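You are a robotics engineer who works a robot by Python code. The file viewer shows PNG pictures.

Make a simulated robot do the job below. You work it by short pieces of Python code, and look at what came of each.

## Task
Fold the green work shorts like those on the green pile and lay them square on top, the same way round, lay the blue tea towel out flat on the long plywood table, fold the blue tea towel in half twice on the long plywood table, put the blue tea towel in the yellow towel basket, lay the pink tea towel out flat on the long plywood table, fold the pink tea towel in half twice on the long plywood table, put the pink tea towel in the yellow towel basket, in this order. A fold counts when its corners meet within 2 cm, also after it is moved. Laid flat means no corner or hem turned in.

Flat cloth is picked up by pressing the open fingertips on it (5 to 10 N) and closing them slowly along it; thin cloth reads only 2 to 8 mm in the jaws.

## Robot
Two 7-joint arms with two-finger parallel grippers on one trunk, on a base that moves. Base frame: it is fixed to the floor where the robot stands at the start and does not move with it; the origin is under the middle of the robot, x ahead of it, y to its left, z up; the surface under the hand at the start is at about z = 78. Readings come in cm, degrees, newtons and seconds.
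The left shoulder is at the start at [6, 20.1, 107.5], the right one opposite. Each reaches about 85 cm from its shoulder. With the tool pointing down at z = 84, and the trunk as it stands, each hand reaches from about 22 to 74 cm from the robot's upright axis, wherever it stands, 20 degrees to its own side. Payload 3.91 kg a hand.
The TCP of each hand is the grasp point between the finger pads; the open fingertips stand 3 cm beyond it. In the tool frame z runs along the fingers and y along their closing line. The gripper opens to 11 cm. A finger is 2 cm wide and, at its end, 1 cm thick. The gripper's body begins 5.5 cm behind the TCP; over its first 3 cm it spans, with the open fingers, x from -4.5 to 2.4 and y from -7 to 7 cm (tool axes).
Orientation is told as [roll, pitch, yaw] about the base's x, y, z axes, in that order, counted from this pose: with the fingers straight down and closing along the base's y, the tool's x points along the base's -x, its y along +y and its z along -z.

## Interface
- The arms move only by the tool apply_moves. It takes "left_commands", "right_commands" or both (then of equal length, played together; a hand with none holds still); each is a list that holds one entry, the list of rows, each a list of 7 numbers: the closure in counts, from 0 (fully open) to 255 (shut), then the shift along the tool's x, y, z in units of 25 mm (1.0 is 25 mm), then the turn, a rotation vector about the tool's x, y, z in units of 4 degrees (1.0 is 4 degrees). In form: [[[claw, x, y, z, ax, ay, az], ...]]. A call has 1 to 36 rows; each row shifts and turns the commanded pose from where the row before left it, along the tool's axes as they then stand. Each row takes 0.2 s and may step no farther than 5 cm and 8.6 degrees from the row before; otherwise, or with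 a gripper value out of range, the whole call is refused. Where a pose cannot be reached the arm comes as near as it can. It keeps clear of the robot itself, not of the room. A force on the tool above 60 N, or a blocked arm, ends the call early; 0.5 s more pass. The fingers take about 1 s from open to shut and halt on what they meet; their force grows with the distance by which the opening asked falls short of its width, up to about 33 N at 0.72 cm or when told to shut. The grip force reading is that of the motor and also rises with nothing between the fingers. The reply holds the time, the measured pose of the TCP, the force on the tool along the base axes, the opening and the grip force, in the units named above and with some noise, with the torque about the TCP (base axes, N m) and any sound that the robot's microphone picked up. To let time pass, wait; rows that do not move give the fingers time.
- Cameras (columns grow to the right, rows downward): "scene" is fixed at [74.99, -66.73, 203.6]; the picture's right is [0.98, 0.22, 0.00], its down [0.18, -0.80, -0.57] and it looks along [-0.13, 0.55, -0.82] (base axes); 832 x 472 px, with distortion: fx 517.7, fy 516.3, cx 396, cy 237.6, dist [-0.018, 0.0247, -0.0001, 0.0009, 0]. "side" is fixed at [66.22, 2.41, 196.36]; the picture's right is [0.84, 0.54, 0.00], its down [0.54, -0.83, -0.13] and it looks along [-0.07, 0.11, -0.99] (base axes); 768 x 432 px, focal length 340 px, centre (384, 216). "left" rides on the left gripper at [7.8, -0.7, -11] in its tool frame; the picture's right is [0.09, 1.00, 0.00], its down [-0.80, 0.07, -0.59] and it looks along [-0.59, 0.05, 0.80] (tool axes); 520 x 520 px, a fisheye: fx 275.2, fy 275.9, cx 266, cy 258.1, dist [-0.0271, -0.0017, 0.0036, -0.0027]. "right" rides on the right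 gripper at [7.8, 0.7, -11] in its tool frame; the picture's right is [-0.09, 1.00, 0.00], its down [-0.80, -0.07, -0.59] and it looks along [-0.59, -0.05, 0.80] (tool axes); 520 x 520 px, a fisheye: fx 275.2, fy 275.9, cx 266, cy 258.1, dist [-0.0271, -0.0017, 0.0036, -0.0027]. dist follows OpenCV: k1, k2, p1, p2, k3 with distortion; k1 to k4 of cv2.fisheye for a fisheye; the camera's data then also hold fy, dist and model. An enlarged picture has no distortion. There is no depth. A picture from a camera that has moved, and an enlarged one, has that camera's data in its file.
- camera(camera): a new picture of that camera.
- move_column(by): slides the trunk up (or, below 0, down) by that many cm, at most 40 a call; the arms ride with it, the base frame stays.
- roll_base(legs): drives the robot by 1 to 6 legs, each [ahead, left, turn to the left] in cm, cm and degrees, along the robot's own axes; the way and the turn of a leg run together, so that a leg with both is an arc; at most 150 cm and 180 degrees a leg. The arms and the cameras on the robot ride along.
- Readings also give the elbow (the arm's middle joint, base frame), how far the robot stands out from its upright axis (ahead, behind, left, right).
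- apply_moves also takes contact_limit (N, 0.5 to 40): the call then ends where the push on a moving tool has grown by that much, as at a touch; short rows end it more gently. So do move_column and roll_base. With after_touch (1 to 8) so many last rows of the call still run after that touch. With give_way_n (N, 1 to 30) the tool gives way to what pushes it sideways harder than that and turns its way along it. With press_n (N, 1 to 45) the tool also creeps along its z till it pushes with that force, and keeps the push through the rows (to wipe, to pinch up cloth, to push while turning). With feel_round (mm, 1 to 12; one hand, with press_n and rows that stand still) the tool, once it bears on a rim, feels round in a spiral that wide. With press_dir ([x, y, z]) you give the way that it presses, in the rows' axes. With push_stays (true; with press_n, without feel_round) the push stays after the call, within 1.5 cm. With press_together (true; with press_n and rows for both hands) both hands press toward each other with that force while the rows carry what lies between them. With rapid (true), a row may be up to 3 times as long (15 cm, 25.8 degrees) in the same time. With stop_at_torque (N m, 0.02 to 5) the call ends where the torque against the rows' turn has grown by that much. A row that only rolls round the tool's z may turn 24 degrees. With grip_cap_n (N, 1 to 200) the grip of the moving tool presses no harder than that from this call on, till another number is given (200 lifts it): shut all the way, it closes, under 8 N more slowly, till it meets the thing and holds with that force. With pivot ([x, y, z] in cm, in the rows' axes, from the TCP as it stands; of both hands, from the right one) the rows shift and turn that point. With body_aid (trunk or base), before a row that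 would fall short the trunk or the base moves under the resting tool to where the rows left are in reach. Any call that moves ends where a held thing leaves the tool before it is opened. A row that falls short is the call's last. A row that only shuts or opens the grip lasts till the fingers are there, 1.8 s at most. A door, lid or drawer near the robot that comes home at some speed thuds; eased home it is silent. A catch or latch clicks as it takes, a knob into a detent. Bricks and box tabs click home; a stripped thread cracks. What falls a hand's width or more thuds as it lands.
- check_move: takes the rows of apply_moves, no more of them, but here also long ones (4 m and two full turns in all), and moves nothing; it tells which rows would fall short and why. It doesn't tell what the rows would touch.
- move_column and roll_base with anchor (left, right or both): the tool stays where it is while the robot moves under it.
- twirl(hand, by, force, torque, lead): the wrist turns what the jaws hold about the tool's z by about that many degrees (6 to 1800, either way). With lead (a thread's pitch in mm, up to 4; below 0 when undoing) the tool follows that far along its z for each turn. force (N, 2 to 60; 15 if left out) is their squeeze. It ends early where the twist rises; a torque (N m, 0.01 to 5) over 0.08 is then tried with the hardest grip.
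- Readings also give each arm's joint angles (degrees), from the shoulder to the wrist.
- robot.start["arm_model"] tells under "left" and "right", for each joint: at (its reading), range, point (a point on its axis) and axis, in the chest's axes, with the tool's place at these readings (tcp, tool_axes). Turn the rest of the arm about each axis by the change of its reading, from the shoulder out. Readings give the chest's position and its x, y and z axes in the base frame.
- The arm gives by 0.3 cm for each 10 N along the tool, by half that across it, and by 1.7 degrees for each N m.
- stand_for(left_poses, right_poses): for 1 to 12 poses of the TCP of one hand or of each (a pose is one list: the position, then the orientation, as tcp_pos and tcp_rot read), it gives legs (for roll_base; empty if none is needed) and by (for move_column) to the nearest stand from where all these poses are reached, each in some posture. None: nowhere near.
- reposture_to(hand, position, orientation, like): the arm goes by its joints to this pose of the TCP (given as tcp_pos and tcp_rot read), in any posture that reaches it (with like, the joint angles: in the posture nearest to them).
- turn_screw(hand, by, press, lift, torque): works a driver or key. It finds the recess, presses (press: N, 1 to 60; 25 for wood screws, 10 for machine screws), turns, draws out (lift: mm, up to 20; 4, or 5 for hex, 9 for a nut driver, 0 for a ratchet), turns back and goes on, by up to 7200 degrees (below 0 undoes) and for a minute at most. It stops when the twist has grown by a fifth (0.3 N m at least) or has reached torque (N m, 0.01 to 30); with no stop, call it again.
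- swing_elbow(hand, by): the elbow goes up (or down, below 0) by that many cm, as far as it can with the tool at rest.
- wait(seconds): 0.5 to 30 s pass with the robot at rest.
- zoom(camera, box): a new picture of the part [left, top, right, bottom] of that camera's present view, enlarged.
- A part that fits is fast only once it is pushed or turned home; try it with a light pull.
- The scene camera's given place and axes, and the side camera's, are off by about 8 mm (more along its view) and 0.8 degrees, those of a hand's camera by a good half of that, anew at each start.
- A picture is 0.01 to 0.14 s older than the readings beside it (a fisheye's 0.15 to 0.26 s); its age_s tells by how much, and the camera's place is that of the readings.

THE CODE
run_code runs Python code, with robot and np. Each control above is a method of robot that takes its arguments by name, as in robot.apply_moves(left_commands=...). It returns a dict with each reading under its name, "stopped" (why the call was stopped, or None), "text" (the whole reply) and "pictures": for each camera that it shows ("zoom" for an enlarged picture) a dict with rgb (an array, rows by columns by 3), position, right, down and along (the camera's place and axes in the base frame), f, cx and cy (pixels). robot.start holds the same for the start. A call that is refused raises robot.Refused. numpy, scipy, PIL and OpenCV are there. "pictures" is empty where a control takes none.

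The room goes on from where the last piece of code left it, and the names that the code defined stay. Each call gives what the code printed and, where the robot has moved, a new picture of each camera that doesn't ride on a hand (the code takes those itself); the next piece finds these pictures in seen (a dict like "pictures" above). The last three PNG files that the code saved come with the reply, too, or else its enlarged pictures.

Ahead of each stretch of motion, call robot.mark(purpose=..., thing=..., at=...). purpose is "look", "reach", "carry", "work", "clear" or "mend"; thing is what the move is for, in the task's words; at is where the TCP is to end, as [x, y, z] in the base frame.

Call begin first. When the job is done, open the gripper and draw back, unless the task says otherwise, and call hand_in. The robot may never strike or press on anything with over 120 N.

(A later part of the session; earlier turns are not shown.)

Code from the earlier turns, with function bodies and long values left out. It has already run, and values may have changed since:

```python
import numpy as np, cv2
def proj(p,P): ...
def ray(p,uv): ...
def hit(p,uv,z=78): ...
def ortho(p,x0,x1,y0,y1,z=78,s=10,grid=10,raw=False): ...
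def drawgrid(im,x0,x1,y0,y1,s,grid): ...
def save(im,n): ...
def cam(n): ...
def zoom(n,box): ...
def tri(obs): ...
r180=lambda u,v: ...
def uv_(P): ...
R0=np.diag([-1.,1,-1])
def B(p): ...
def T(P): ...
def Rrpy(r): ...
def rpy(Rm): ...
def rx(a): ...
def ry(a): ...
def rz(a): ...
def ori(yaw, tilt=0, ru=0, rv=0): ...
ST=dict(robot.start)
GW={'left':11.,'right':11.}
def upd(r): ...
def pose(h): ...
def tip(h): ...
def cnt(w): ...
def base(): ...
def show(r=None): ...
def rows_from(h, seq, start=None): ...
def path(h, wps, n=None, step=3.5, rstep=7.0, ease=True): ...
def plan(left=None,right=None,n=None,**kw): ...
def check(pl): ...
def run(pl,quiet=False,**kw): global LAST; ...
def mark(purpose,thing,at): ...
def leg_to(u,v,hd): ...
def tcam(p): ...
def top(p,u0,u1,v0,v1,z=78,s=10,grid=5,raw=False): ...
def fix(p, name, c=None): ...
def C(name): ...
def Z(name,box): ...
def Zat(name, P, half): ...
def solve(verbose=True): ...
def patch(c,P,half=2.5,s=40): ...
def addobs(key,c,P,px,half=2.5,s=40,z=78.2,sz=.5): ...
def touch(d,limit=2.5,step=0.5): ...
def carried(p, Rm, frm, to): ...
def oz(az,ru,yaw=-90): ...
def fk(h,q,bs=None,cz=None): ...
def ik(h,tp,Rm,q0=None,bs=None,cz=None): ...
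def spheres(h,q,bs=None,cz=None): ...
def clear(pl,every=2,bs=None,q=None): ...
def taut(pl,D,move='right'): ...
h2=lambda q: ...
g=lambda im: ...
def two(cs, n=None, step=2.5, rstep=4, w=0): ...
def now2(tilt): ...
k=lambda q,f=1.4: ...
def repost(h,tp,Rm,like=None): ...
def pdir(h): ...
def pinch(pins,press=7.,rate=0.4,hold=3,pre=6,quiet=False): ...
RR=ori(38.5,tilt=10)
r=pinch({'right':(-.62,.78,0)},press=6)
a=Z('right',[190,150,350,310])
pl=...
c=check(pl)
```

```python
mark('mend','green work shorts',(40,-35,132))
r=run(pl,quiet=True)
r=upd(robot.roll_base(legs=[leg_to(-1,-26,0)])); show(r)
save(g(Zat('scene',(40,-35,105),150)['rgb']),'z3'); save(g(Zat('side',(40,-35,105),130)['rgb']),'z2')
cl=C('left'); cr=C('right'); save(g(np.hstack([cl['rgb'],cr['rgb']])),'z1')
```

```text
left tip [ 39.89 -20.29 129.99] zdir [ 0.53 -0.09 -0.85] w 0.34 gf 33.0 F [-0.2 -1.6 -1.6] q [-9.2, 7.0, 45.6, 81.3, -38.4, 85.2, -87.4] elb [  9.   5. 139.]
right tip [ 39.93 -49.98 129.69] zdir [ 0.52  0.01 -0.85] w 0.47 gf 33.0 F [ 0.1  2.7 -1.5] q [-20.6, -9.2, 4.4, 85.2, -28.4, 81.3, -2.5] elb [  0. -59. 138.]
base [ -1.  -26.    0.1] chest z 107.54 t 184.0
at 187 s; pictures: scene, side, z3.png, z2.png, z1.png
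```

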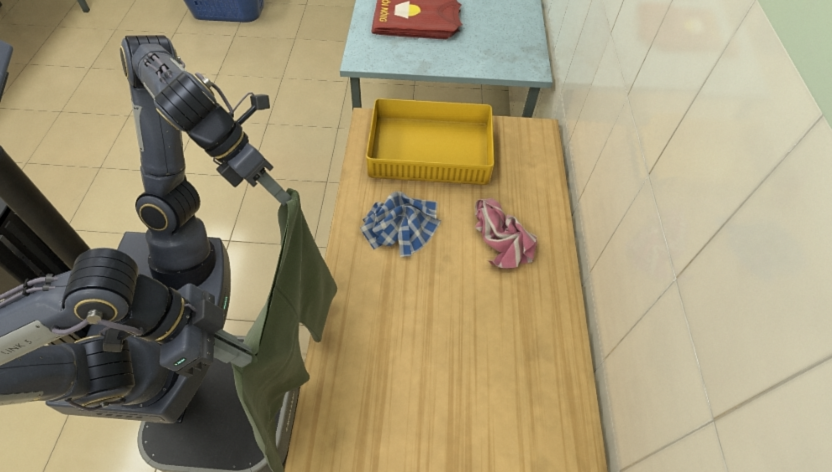

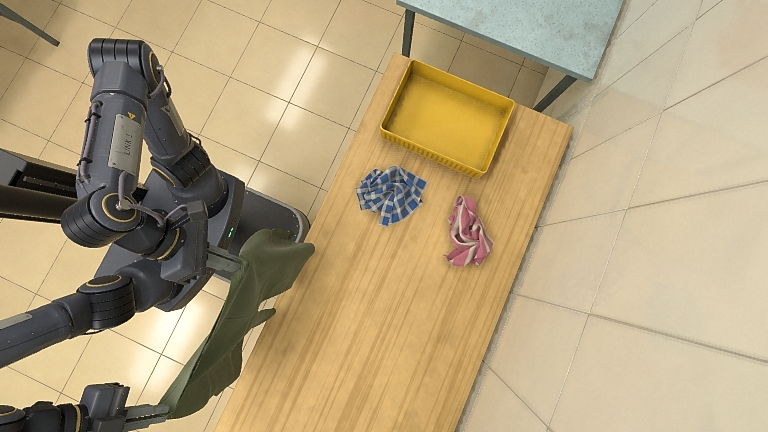

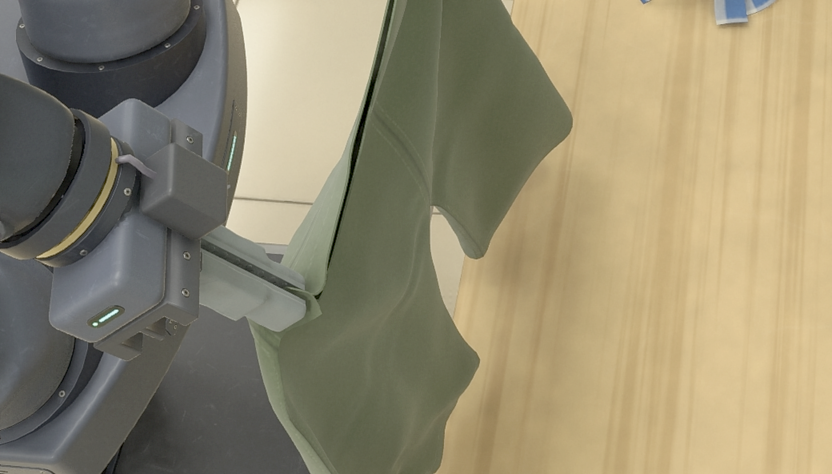

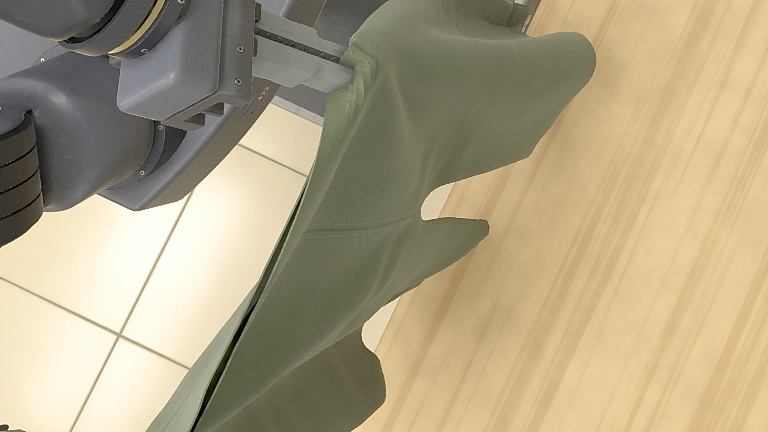

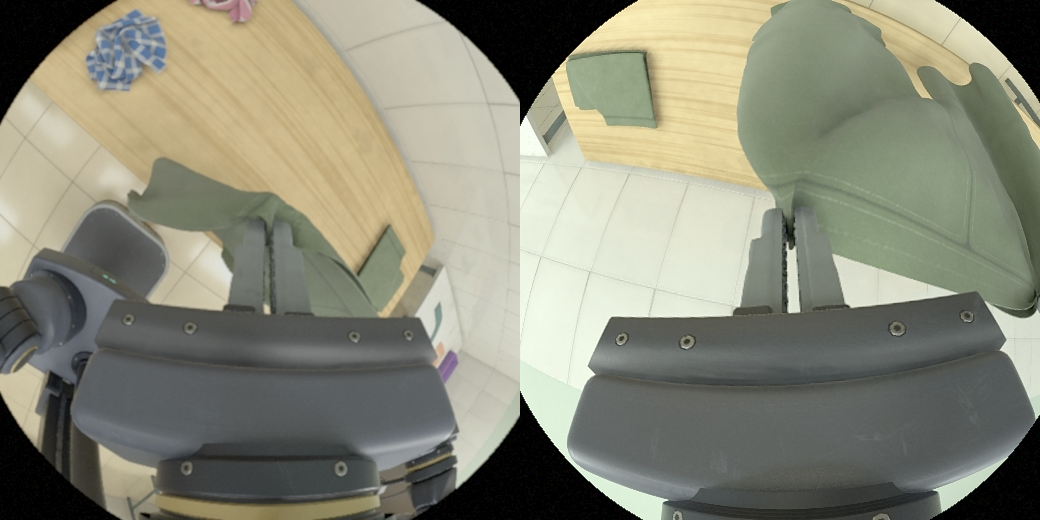

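```python
def both(pts,oL,oR,vc,d): 
    return dict(left=[((u,vc+d/2,z),oL(t),0) for u,z,t in pts],right=[((u,vc-d/2,z),oR(t),0) for u,z,t in pts])
oL=lambda t:ori(-135,rv=t); oR=lambda t:ori(12,rv=t)
pl=plan(**both([(32,127,20),(31,116,12),(36,106,10),(48,95,15),(62,86,25),(76,82,35)],oL,oR,-35.1,29.7),step=2.8); c=check(pl); q=clear(pl,4)
if 'every row' in c['text']:
    mark('mend','green work shorts',(74,-35,84.5))
    r=run(pl)
    save(g(Zat('scene',(55,-35,80),150)['rgb']),'z3'); save(g(Zat('side',(55,-35,80),130)['rgb']),'z2')
```

```text
30 rows: every row is in reach
row, arm-arm gap, ik err [(0, 17.3, 0.0), (4, 16.2, 0.0), (8, 16.2, 0.0), (12, 16.2, 0.0), (16, 16.2, 0.0), (20, 16.2, 0.0), (24, 16.2, 0.0), (28, 16.2, 0.0), (29, 16.2, 0.0)]
{'left': array([ -4.,  80.,  19.,  46., -71.,  38., -87.]), 'right': array([  5.,  69.,  -3.,  53., -29.,  23.,   0.])}
left tip [ 75.92 -20.3   81.96] zdir [ 0.57  0.   -0.82] w 0.37 gf 32.5 F [-0.9 -1.7 -1. ] q [-3.8, 78.0, 18.4, 49.3, -72.7, 37.2, -83.8] elb [ 38.  -6. 115.]
right tip [ 76.07 -49.89  81.97] zdir [ 0.57  0.   -0.82] w 0.47 gf 33.2 F [-0.9  2.2 -1. ] q [3.7, 68.2, -4.0, 55.3, -28.6, 21.5, 0.8] elb [ 36. -52. 119.]
base [ -1.  -26.    0.1] chest z 107.62 t 198.6
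at 200 s; pictures: scene, side, z3.png, z2.png
```

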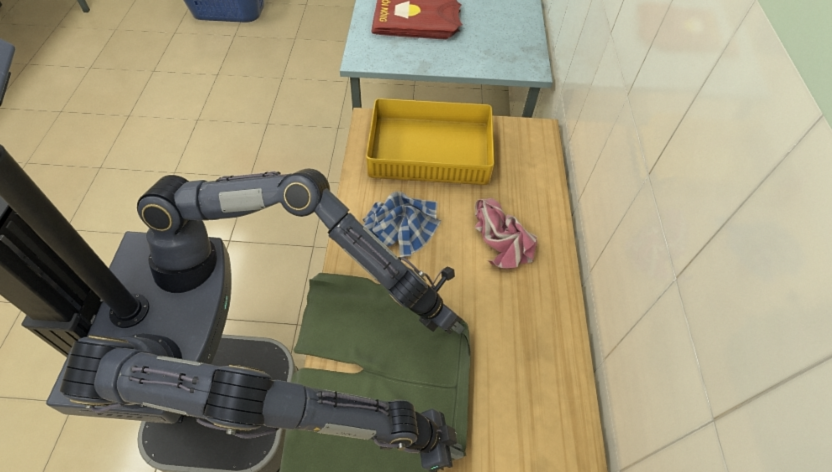

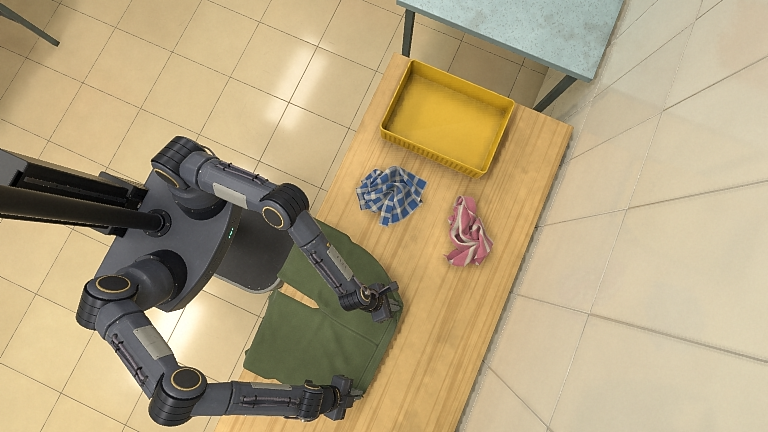

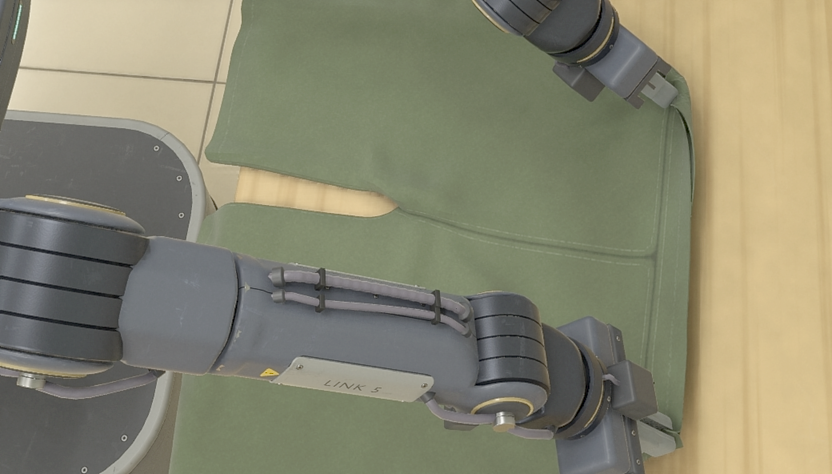

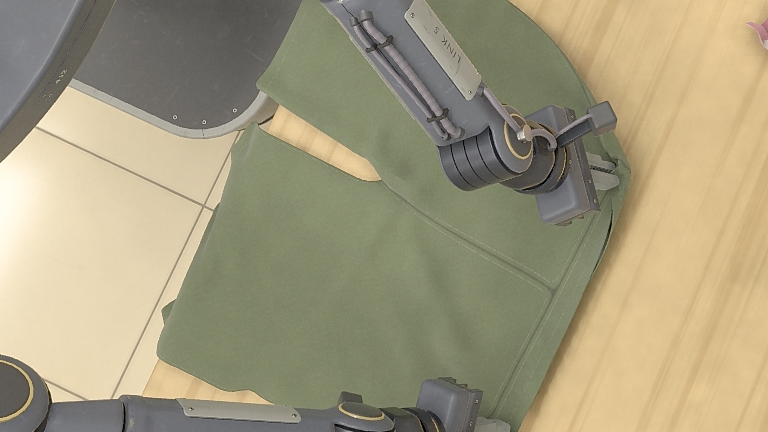

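```python
mark('mend','green work shorts',(87,-35,84.5))
r=upd(robot.roll_base(legs=[leg_to(12,-26,0)])); show(r)
sz=Z('side',[220,200,460,432]); save(g(ortho(sz,35,97,-75,5,78.3,12,5)),'o1')
sc=Z('scene',[280,250,580,472]); save(g(ortho(sc,35,97,-75,5,78.3,12,5)),'o2')
cl=C('left'); cr=C('right'); save(g(np.hstack([cl['rgb'],cr['rgb']])),'z1')
```

```text
left tip [ 89.   -20.43  81.94] zdir [ 0.57 -0.   -0.82] w 0.37 gf 32.8 F [-0.  -1.6 -0.4] q [-3.8, 77.9, 18.4, 49.4, -72.7, 37.1, -83.9] elb [ 51.  -6. 115.]
right tip [ 88.99 -50.05  81.92] zdir [ 0.57  0.   -0.82] w 0.47 gf 33.4 F [-0.5  2.2 -0.7] q [3.6, 68.1, -4.1, 55.6, -28.6, 21.4, 0.9] elb [ 49. -53. 119.]
base [ 12.3 -25.9  -0.2] chest z 107.61 t 201.5
at 201 s; pictures: scene, side, o1.png, o2.png, z1.png
```

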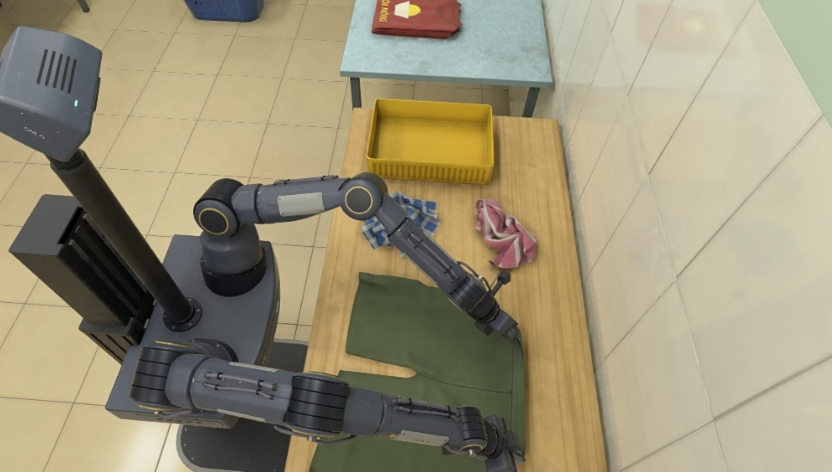

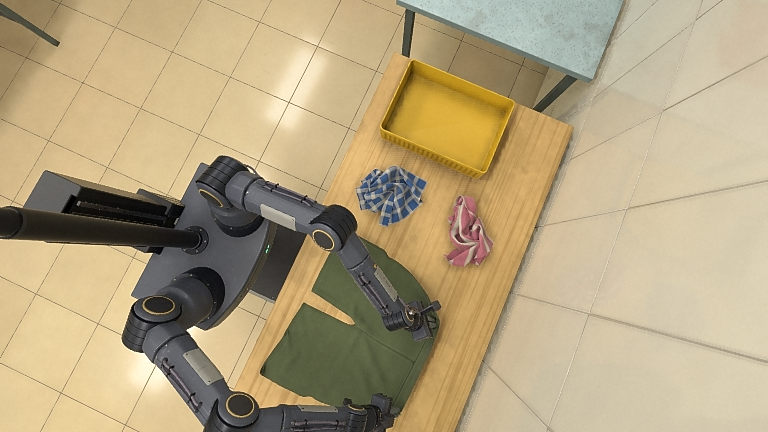

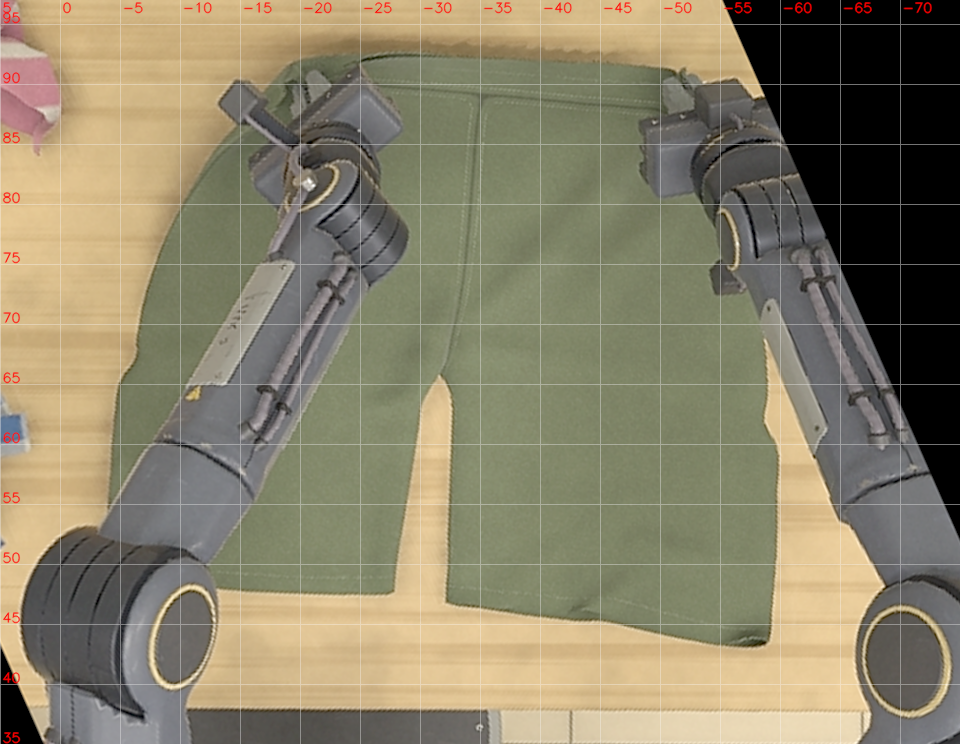

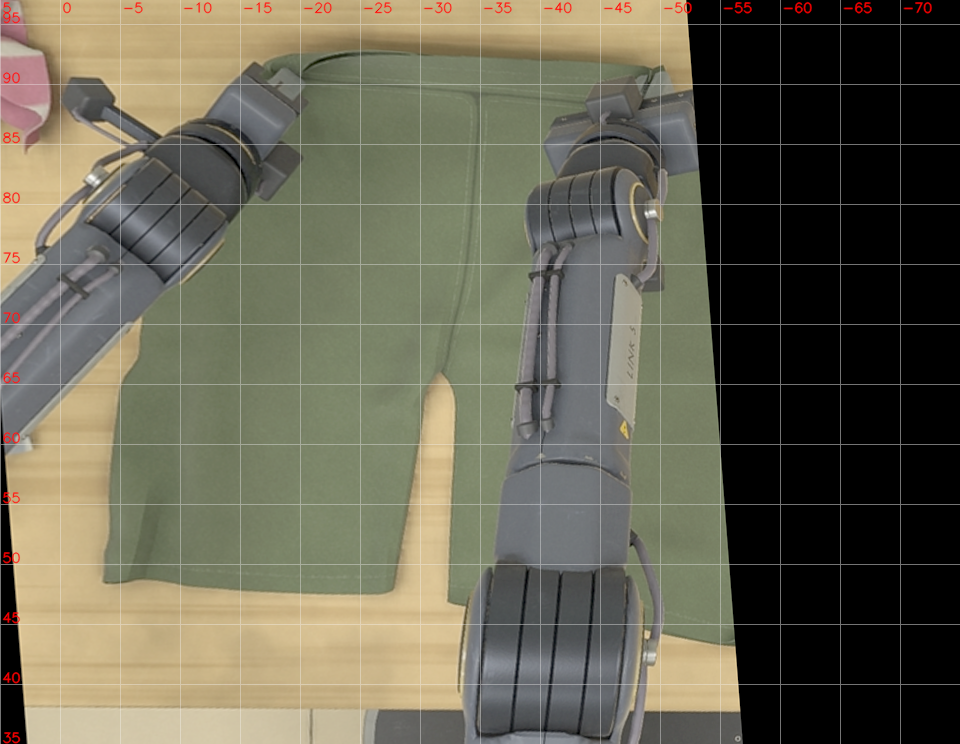

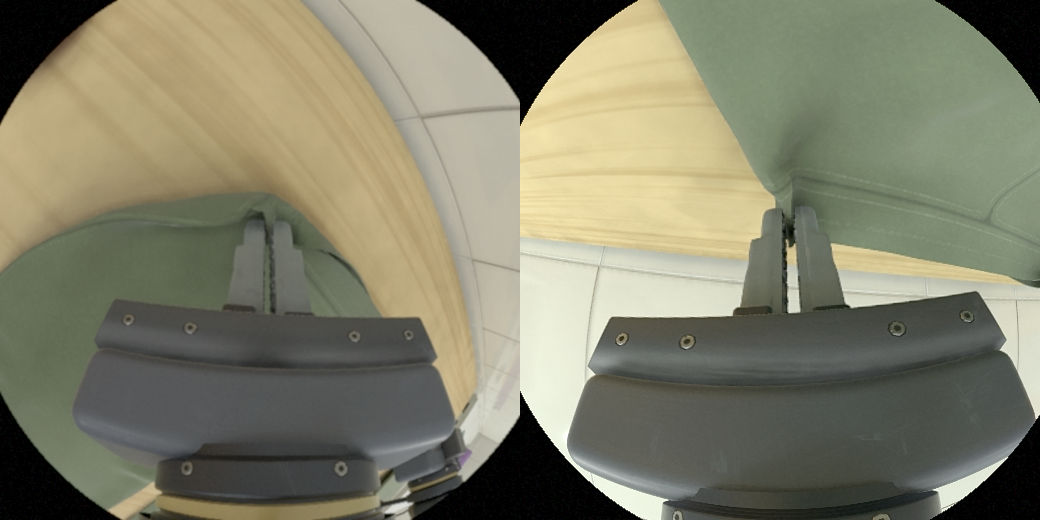

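```python
def unpinch(d,w1,press=3.,pre=5,rate=0.5,quiet=False):
    # d: hand -> direction in which the outer finger goes; the inner finger stays
    n=int(np.ceil(w1/rate)); pl={}
    for h,dr in d.items():
        p=tip(h); Rm=pose(h)[1]; w0=ST[h+'_grip_width']; s=[(p,Rm,GW[h])]*pre
        for i in range(1,n+3):
            s.append((p+np.asarray(dr,float)*(w1-w0)/2*min(max(i-1,0)/n,1),Rm,max(1.2,w0+(w1-w0)*min(i/n,1))))
        pl[h]=s
    return run(pl,press_n=press,press_dir=[float(x) for x in np.mean([pdir(h) for h in d],0)],quiet=quiet)
mark('mend','green work shorts',(87.5,-52,81.5))
pl=plan(left=[((92,-20.8,81.5),ori(-135,rv=38),0)],right=[((89.3,-49.9,79.3),ori(-6,tilt=32),0)],step=1.0,rstep=4); c=check(pl); r=run(pl,quiet=True)
r=unpinch({'right':(-.1,-.99,0)},4.4)
a=Z('right',[120,60,420,340]); save(g(a['rgb']),'z1')
```

```text
7 rows: every row is in reach
left tip [ 91.92 -20.78  81.52] zdir [ 0.61  0.   -0.79] w 0.37 gf 32.7 F [-0.5 -0.3 -0.7] q [-4.6, 83.4, 19.0, 39.3, -72.0, 36.6, -88.0] elb [ 52.  -7. 112.]
right tip [ 89.1  -51.73  78.83] zdir [ 0.53 -0.05 -0.85] w 4.43 gf 0.7 F [0.4 1.5 2.9] q [3.1, 73.1, -9.0, 49.6, -22.8, 24.3, 15.0] elb [ 50. -51. 116.]
base [ 12.3 -25.9  -0.2] chest z 107.62 t 206.8
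at 207 s; pictures: scene, side, z1.png
```

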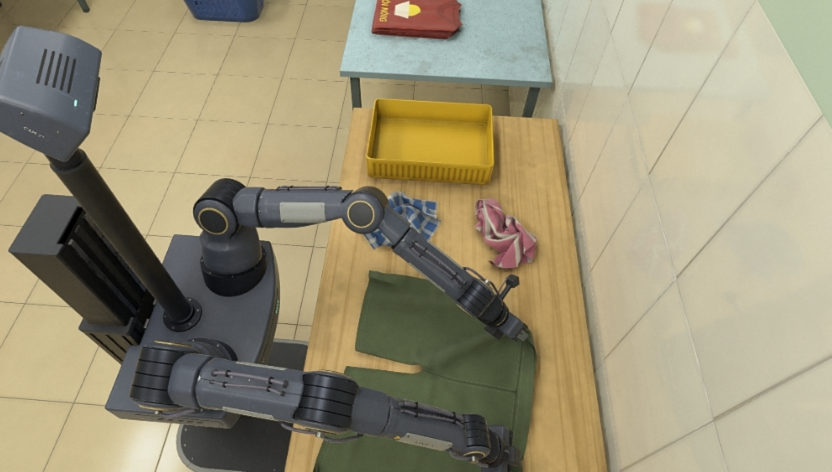

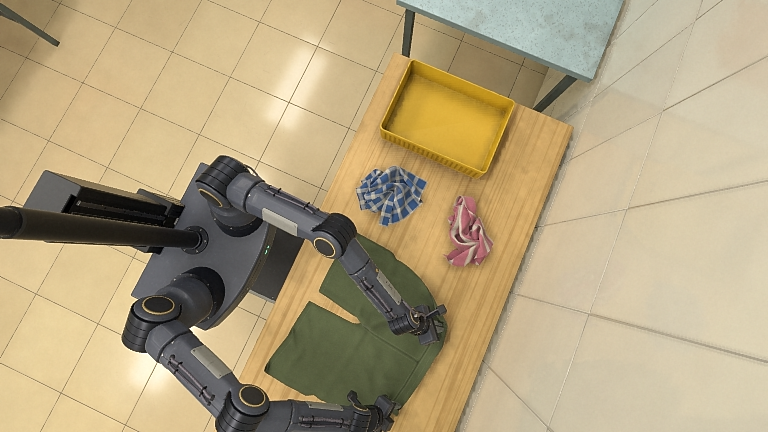

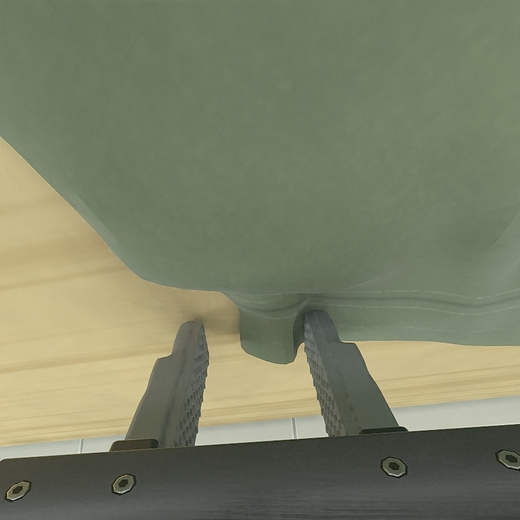

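```python
p=tip('right')
pl=plan(right=[(p+[0,-.3,.22],None,None),(p+[-.3,-3.5,.22],None,None),(p+[-.6,-6.5,.25],None,None),(p+[-3,-7.5,4],None,3)],step=1.0); r=run(pl,quiet=True)
pl=plan(right=[((72,-62,92),ori(-20,tilt=15),2),((56,-66,94),ori(-30,tilt=5),0.5)]); r=run(pl)
sz=Z('side',[220,200,460,432]); save(g(ortho(sz,35,97,-75,5,78.3,12,5)),'o1')
a=Zat('side',(86,-50,79),35); save(g(a['rgb']),'z1')
b=Zat('right',(46,-56,78.3),90); save(g(ortho(b,38,58,-66,-40,78.3,32,2)),'o2')
```

```text
left tip [ 91.93 -20.81  81.51] zdir [ 0.62  0.01 -0.79] w 0.34 gf 32.6 F [-0.1  0.2 -0.7] q [-4.6, 83.6, 19.1, 39.0, -71.9, 36.7, -88.2] elb [ 52.  -7. 112.]
right tip [ 55.89 -66.01  93.95] zdir [ 0.08 -0.04 -1.  ] w 0.59 gf 0.0 F [0.  0.1 0. ] q [8.2, 20.7, -16.6, 101.1, -17.8, 46.7, 17.0] elb [ 30. -59. 137.]
base [ 12.3 -25.9  -0.2] chest z 107.62 t 213.6
at 214 s; pictures: scene, side, o1.png, z1.png, o2.png
```

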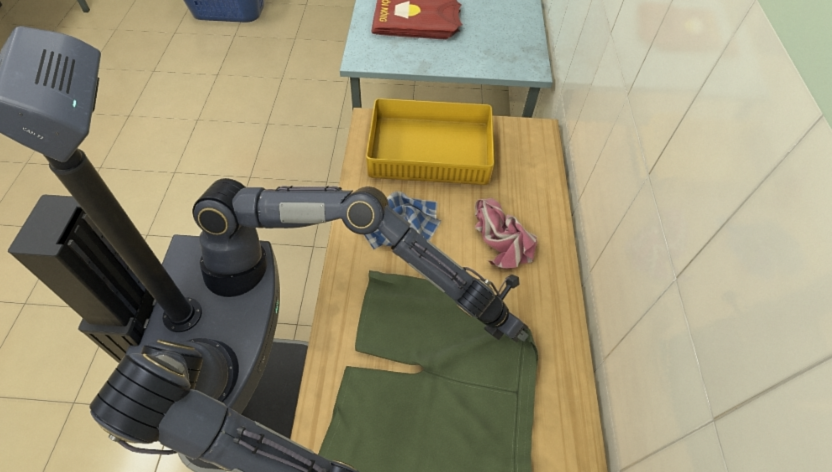

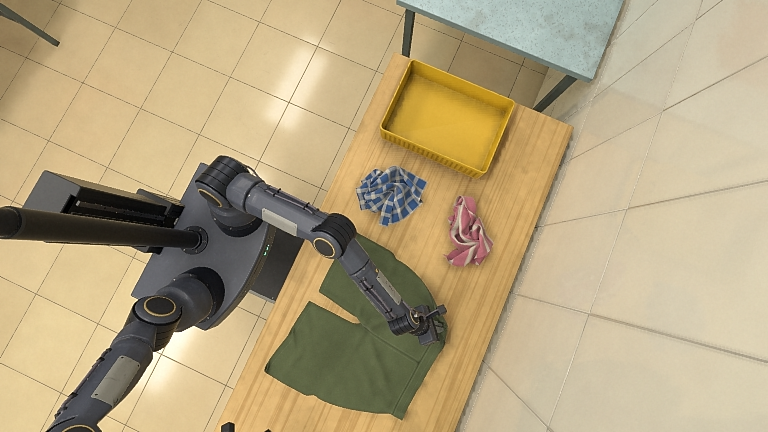

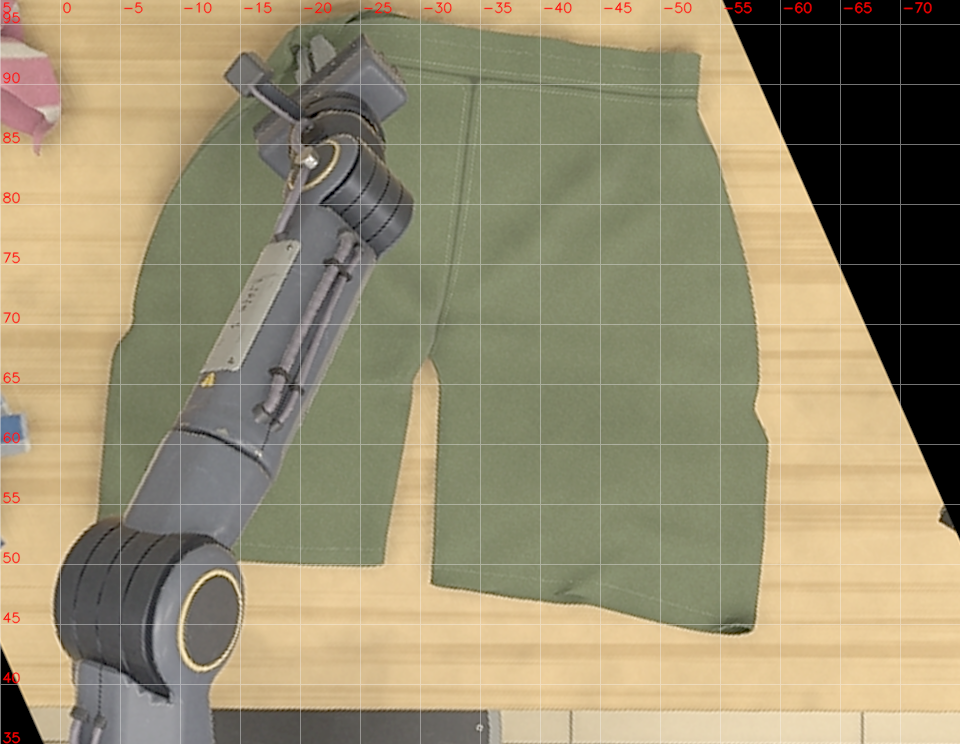

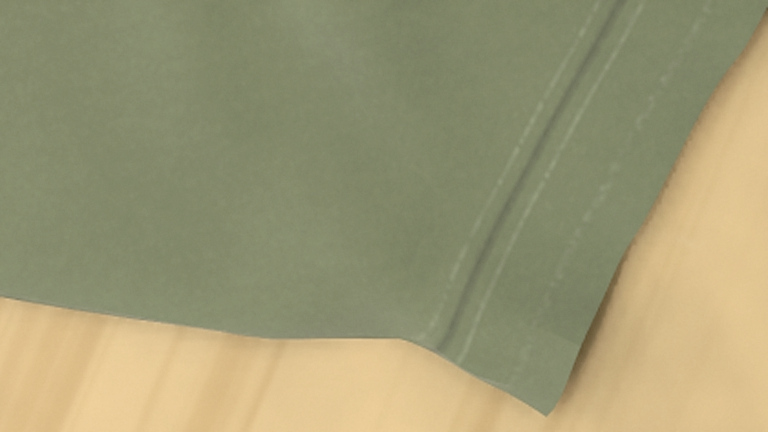

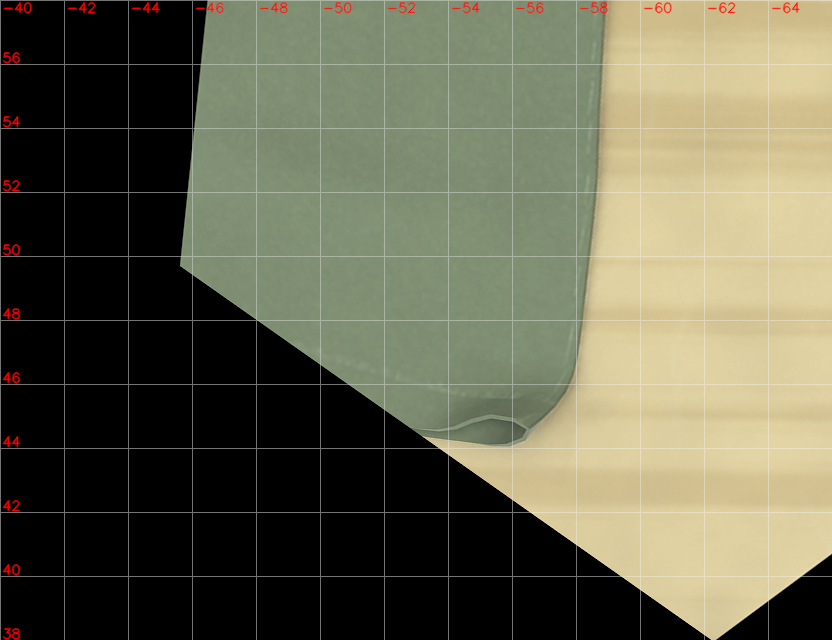

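```python
pl=plan(right=[((48,-54.5,82),ori(-10,tilt=0),0.3),((46.8,-53.6,78.75),None,0.3),((45.4,-56.6,78.6),None,0.3)],step=1.8); c=check(pl); r=run(pl,quiet=True)
def pdrag(d,press=4.,pre=4,n=5,quiet=False):
    pl={}
    for h,dr in d.items():
        p=tip(h); Rm=pose(h)[1]; pl[h]=[(p,Rm,GW[h])]*pre+[(p+np.asarray(dr,float)*f,Rm,GW[h]) for f in np.linspace(1/n,1,n)]+[(p+np.asarray(dr,float),Rm,GW[h])]
    return run(pl,press_n=press,press_dir=[float(x) for x in np.mean([pdir(h) for h in d],0)],quiet=quiet)
r=pdrag({'right':(-.3,-1.5,0)},press=5)
save(g(Zat('scene',(92,-21,81),40)['rgb']),'z1'); save(g(Z('left',[150,120,390,330])['rgb']),'z2')
save(g(Zat('scene',(52,-8,79),40)['rgb']),'z3')
```

```text
17 rows: every row is in reach
left tip [ 91.91 -20.78  81.52] zdir [ 0.61  0.   -0.79] w 0.34 gf 32.7 F [-0.4  0.1 -0.7] q [-4.6, 83.6, 19.1, 39.0, -71.9, 36.7, -88.2] elb [ 52.  -7. 112.]
right tip [ 45.08 -57.93  78.27] zdir [ 0.    0.01 -1.  ] w 0.37 gf 0.6 F [1.3 1.7 4.1] q [10.2, 35.8, -18.5, 125.7, -32.1, 13.4, 15.7] elb [ 38. -59. 132.]
base [ 12.3 -25.9  -0.2] chest z 107.62 t 219.5
at 220 s; pictures: scene, side, z1.png, z2.png, z3.png
```

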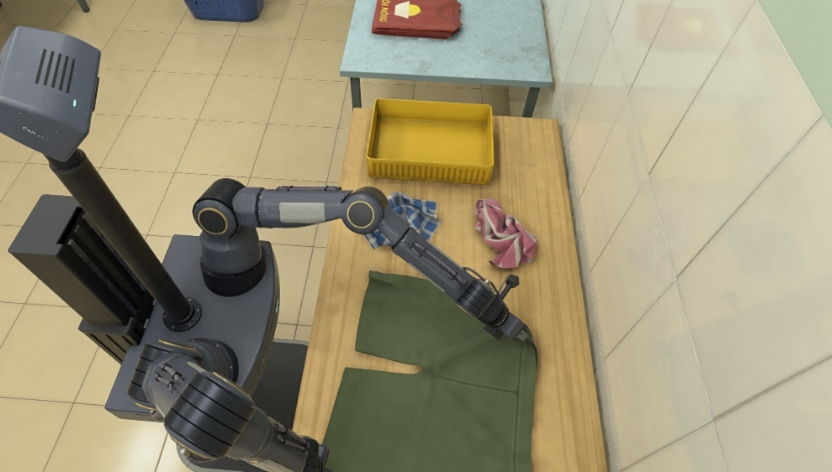

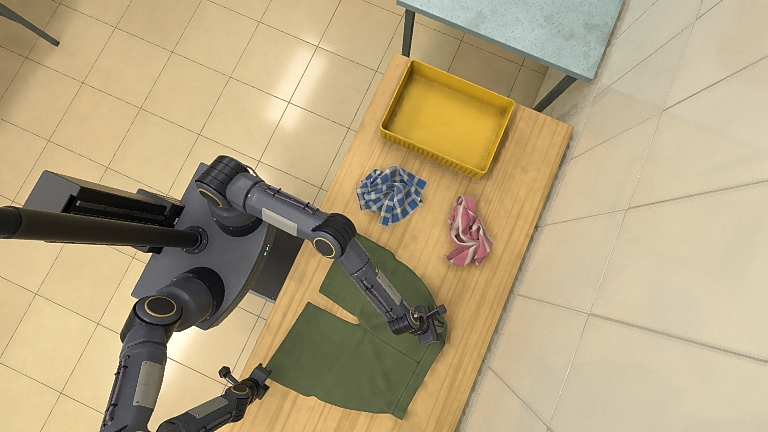

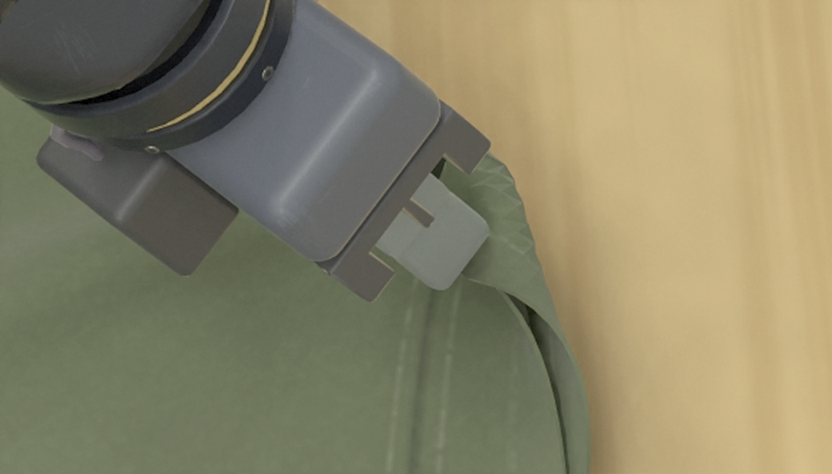

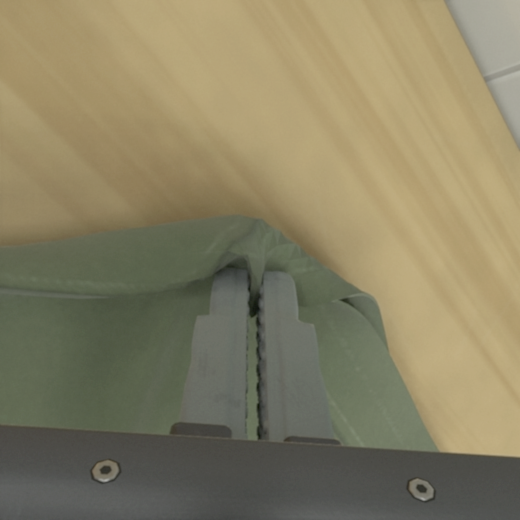

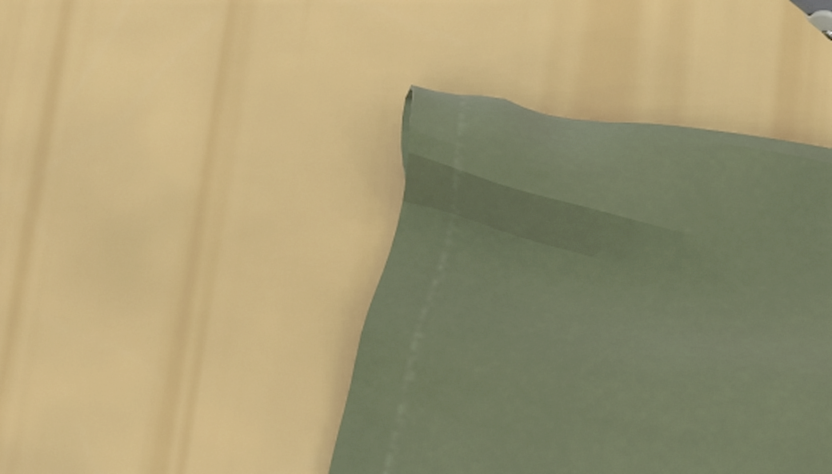

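```python
def elbow(S,W,sw=0):
    d=W-S; D=np.linalg.norm(d)
    if D>63.5: return None
    a=(33.8**2-31.2**2+D*D)/(2*D); hh=np.sqrt(max(33.8**2-a*a,0)); e=d/D; up=np.array([0,0,1.])-e[2]*e; up/=np.linalg.norm(up); lf=np.cross(up,e)
    return S+a*e+hh*(np.cos(np.radians(sw))*up+np.sin(np.radians(sw))*lf)
def sph2(S,E,W,tp,Rm):
    o=[]
    for a,b,r in((S,E,5.5),(E,W,5),(W,tp-12*Rm[:,2],4.5)):
        for t in np.linspace(0,1,8): o.append([*(a+(b-a)*t),r])
    o.append([*E,7.5]); p=tp-3*Rm[:,2]
    for l,r in(((8.5,0,-12),2.8),((0,5,-7.5),2.8),((0,-5,-7.5),2.8),((0,0,-3),2)): o.append([*(p+Rm@np.array(l)),r])
    return np.array(o)
res=[]; HT=np.array([54.3,-5,78.3])
for hd in(0,-15,-30,-45):
  for bu in(8,12,16,20):
    front=bu+max(18.5*np.cos(np.radians(hd)),14*np.cos(np.radians(hd))-23*np.sin(np.radians(hd)))
    if front>42: continue
    for bv in range(-20,16,5):
      SL=np.array([bu,bv,107.6])+rz(hd)@[5.9,20.1,0]; SR=np.array([bu,bv,107.6])+rz(hd)@[5.9,-20.1,0]
      for tilt in(45,60,75):
        for azo in(0,-20):
          tp=np.array([89,-22,84.]); az=np.degrees(np.arctan2(tp[1]-SL[1],tp[0]-SL[0]))+azo; Rl=rz(az)@ry(-tilt)@rz(-90)@R0; WL=tp-23.5*Rl[:,2]; EL=elbow(SL,WL,10)
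          if EL is None: continue
          for ru in(0,15):
            Rr=ori(-95,ru=ru); WR=HT-23.5*Rr[:,2]; ER=elbow(SR,WR,-10)
            if ER is None: continue
            a=sph2(SL,EL,WL,tp,Rl); b=sph2(SR,ER,WR,HT,Rr)
            d=(np.linalg.norm(a[:,None,:3]-b[None,:,:3],axis=2)-a[:,None,3]-b[None,:,3]).min()
            res.append((round(d,1),hd,bu,bv,tilt,round(az),ru,round(np.linalg.norm(WL-SL),1),np.round(rz(-hd)@(HT-[bu,bv,0]))[:2]))
res.sort(key=lambda x:-x[0])
for x in res[:8]: print(x)
for x in [x for x in res if x[6]==0][:8]: print(x)
```

```text
(np.float64(11.0), -30, 16, 10, 45, -59, 15, np.float64(59.3), array([41.,  6.]))
(np.float64(10.9), -15, 20, 10, 45, -61, 15, np.float64(61.6), array([37., -6.]))
(np.float64(10.9), -30, 16, 15, 45, -62, 15, np.float64(62.5), array([43.,  2.]))
(np.float64(10.8), -15, 20, 5, 45, -58, 15, np.float64(58.5), array([36., -1.]))
(np.float64(10.7), -30, 16, 5, 45, -56, 15, np.float64(56.3), array([38., 10.]))
(np.float64(10.7), -30, 16, 10, 60, -59, 15, np.float64(56.8), array([41.,  6.]))
(np.float64(10.6), -15, 20, 5, 60, -58, 15, np.float64(56.0), array([36., -1.]))
(np.float64(10.6), -45, 12, 15, 45, -59, 15, np.float64(60.2), array([44., 16.]))
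(np.float64(7.8), -15, 20, 15, 60, -63, 0, np.float64(62.3), array([ 38., -10.]))
(np.float64(7.8), -30, 16, 15, 75, -62, 0, np.float64(59.3), array([43.,  2.]))
(np.float64(7.7), -30, 16, 15, 60, -62, 0, np.float64(59.9), array([43.,  2.]))
(np.float64(7.5), -30, 16, 5, 45, -56, 0, np.float64(56.3), array([38., 10.]))
(np.float64(7.4), -15, 20, 10, 60, -61, 0, np.float64(59.1), array([37., -6.]))
(np.float64(7.4), -15, 20, 10, 75, -61, 0, np.float64(58.5), array([37., -6.]))
(np.float64(7.4), -30, 16, 10, 45, -59, 0, np.float64(59.3), array([41.,  6.]))
(np.float64(7.3), -15, 20, 15, 75, -63, 0, np.float64(61.6), array([ 38., -10.]))
at 220 s; pictures: none, as the robot has not moved
```

```python
def lean(az,tilt,yaw): return rz(az)@ry(-tilt)@rz(yaw-az)@R0   # fingers point toward azimuth az, tilted; yaw = total yaw
S3=(16,9,-30)
qq,Rq=carried((49,-19,88),ori(-80),base(),S3); print(qq)
pl=plan(left=[((90,-22,83.5),lean(-55,50,-100),0)],right=[((45.2,-58,82),None,1),(qq,Rq,3.5)]); c=check(pl); q=clear(pl,3)
ql,e_=ik('left',(90,-22,83.5),lean(-55,50,-100),q['left'],bs=S3); print(np.round(ql),e_)
if 'every row' in c['text']:
    mark('reach','green work shorts, left hem corner',(49,-19,91))
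    r=run(pl,quiet=True)
    r=upd(robot.roll_base(legs=[leg_to(*S3)],anchor='left')); show(r)
    sz=Z('side',[220,200,460,432]); save(g(ortho(sz,35,100,-75,5,78.3,12,5)),'o1')
    sc=Z('scene',[280,250,580,472]); save(g(ortho(sc,35,100,-75,5,78.3,12,5)),'o2')
```

```text
[ 54.82747274 -33.82872563  88.        ]
11 rows: every row is in reach
row, arm-arm gap, ik err [(0, 29.3, 0.0), (3, 29.3, 0.0), (6, 29.3, 0.0), (9, 21.7, 0.0), (10, 19.8, 0.0)]
{'left': array([  16.,   89.,   57.,   34.,  -39.,   43., -103.]), 'right': array([-33.,  42., -18., 106., -11.,  40.,  78.])}
[  8.  75.  17.  53. -26.  10. -64.] 0.006835446288355813
Traceback (most recent call last):
  File "code68", line 8, in <module>
    r=run(pl,quiet=True)
  File "code10", line 66, in run
    r=upd(robot.apply_moves(**{h+'_commands':[rows_from(h,s)] for h,s in part.items()},**kw))
          ~~~~~~~~~~~~~~~~~^^^^^^^^^^^^^^^^^^^^^^^^^^^^^^^^^^^^^^^^^^^^^^^^^^^^^^^^^^^^^^^^^
Refused: row 9 steps farther than a row can; nothing moved
at 220 s; pictures: scene, side
```

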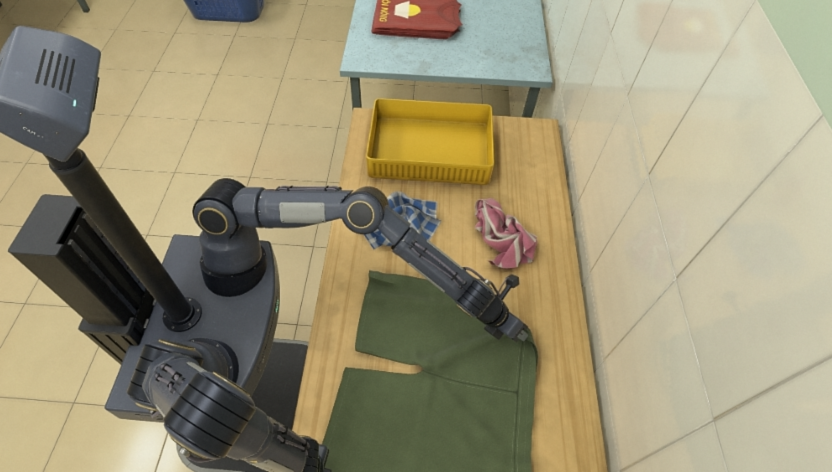

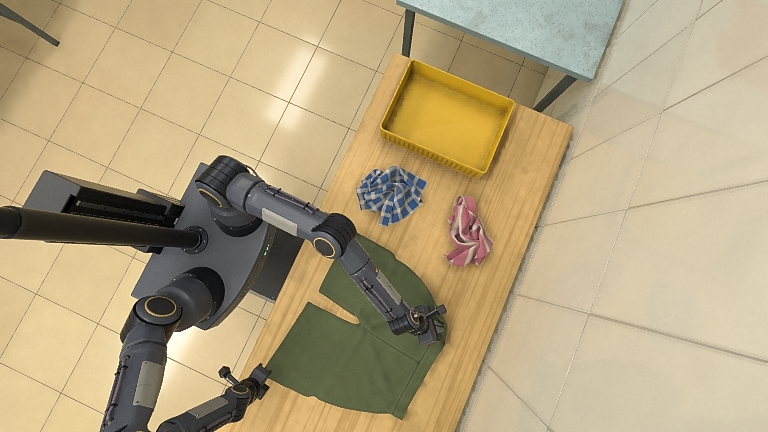

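```python
def okrows(pl,ms=4.6,mr=8.2):
    for h,s in pl.items():
        for r_ in rows_from(h,s):
            if np.linalg.norm(r_[1:4])*2.5>ms or np.linalg.norm(r_[4:])*4>mr: return False
    return True
def plan(left=None,right=None,n=None,**kw):
    d={h:w for h,w in(('left',left),('right',right)) if w is not None}
    if n is None: n=max(len(path(h,w,**kw)) for h,w in d.items())
    while True:
        pl={h:path(h,w,n=n,**kw) for h,w in d.items()}
        if okrows(pl): return pl
        n+=1
pl=plan(left=[((90,-22,83.5),lean(-55,50,-100),0)],right=[((45.2,-58,82),None,1),(qq,Rq,3.5)]); c=check(pl)
if 'every row' in c['text']:
    mark('reach','green work shorts, left hem corner',(49,-19,91))
    r=run(pl,quiet=True)
    r=upd(robot.roll_base(legs=[leg_to(*S3)],anchor='left')); show(r)
    sz=Z('side',[220,200,460,432]); save(g(ortho(sz,35,100,-75,5,78.3,12,5)),'o1')
    sc=Z('scene',[280,250,580,472]); save(g(ortho(sc,35,100,-75,5,78.3,12,5)),'o2')
```

```text
13 rows: every row is in reach
left tip [ 90.25 -21.11  83.49] zdir [ 0.44 -0.63 -0.64] w 0.34 gf 33.1 F [ 0.8 -0.1 -0.5] q [10.6, 74.8, 21.7, 54.6, -41.2, 10.6, -53.7] elb [ 63.  15. 114.]
right tip [ 49.26 -18.74  87.7 ] zdir [-0.01  0.   -1.  ] w 3.53 gf 0.1 F [-0.1 -0.2  0. ] q [-33.7, 42.6, -18.6, 106.7, -10.3, 39.7, 77.7] elb [ 29. -18. 135.]
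base [ 15.7   8.8 -29.5] chest z 107.69 t 231.0
at 231 s; pictures: scene, side, o1.png, o2.png
```

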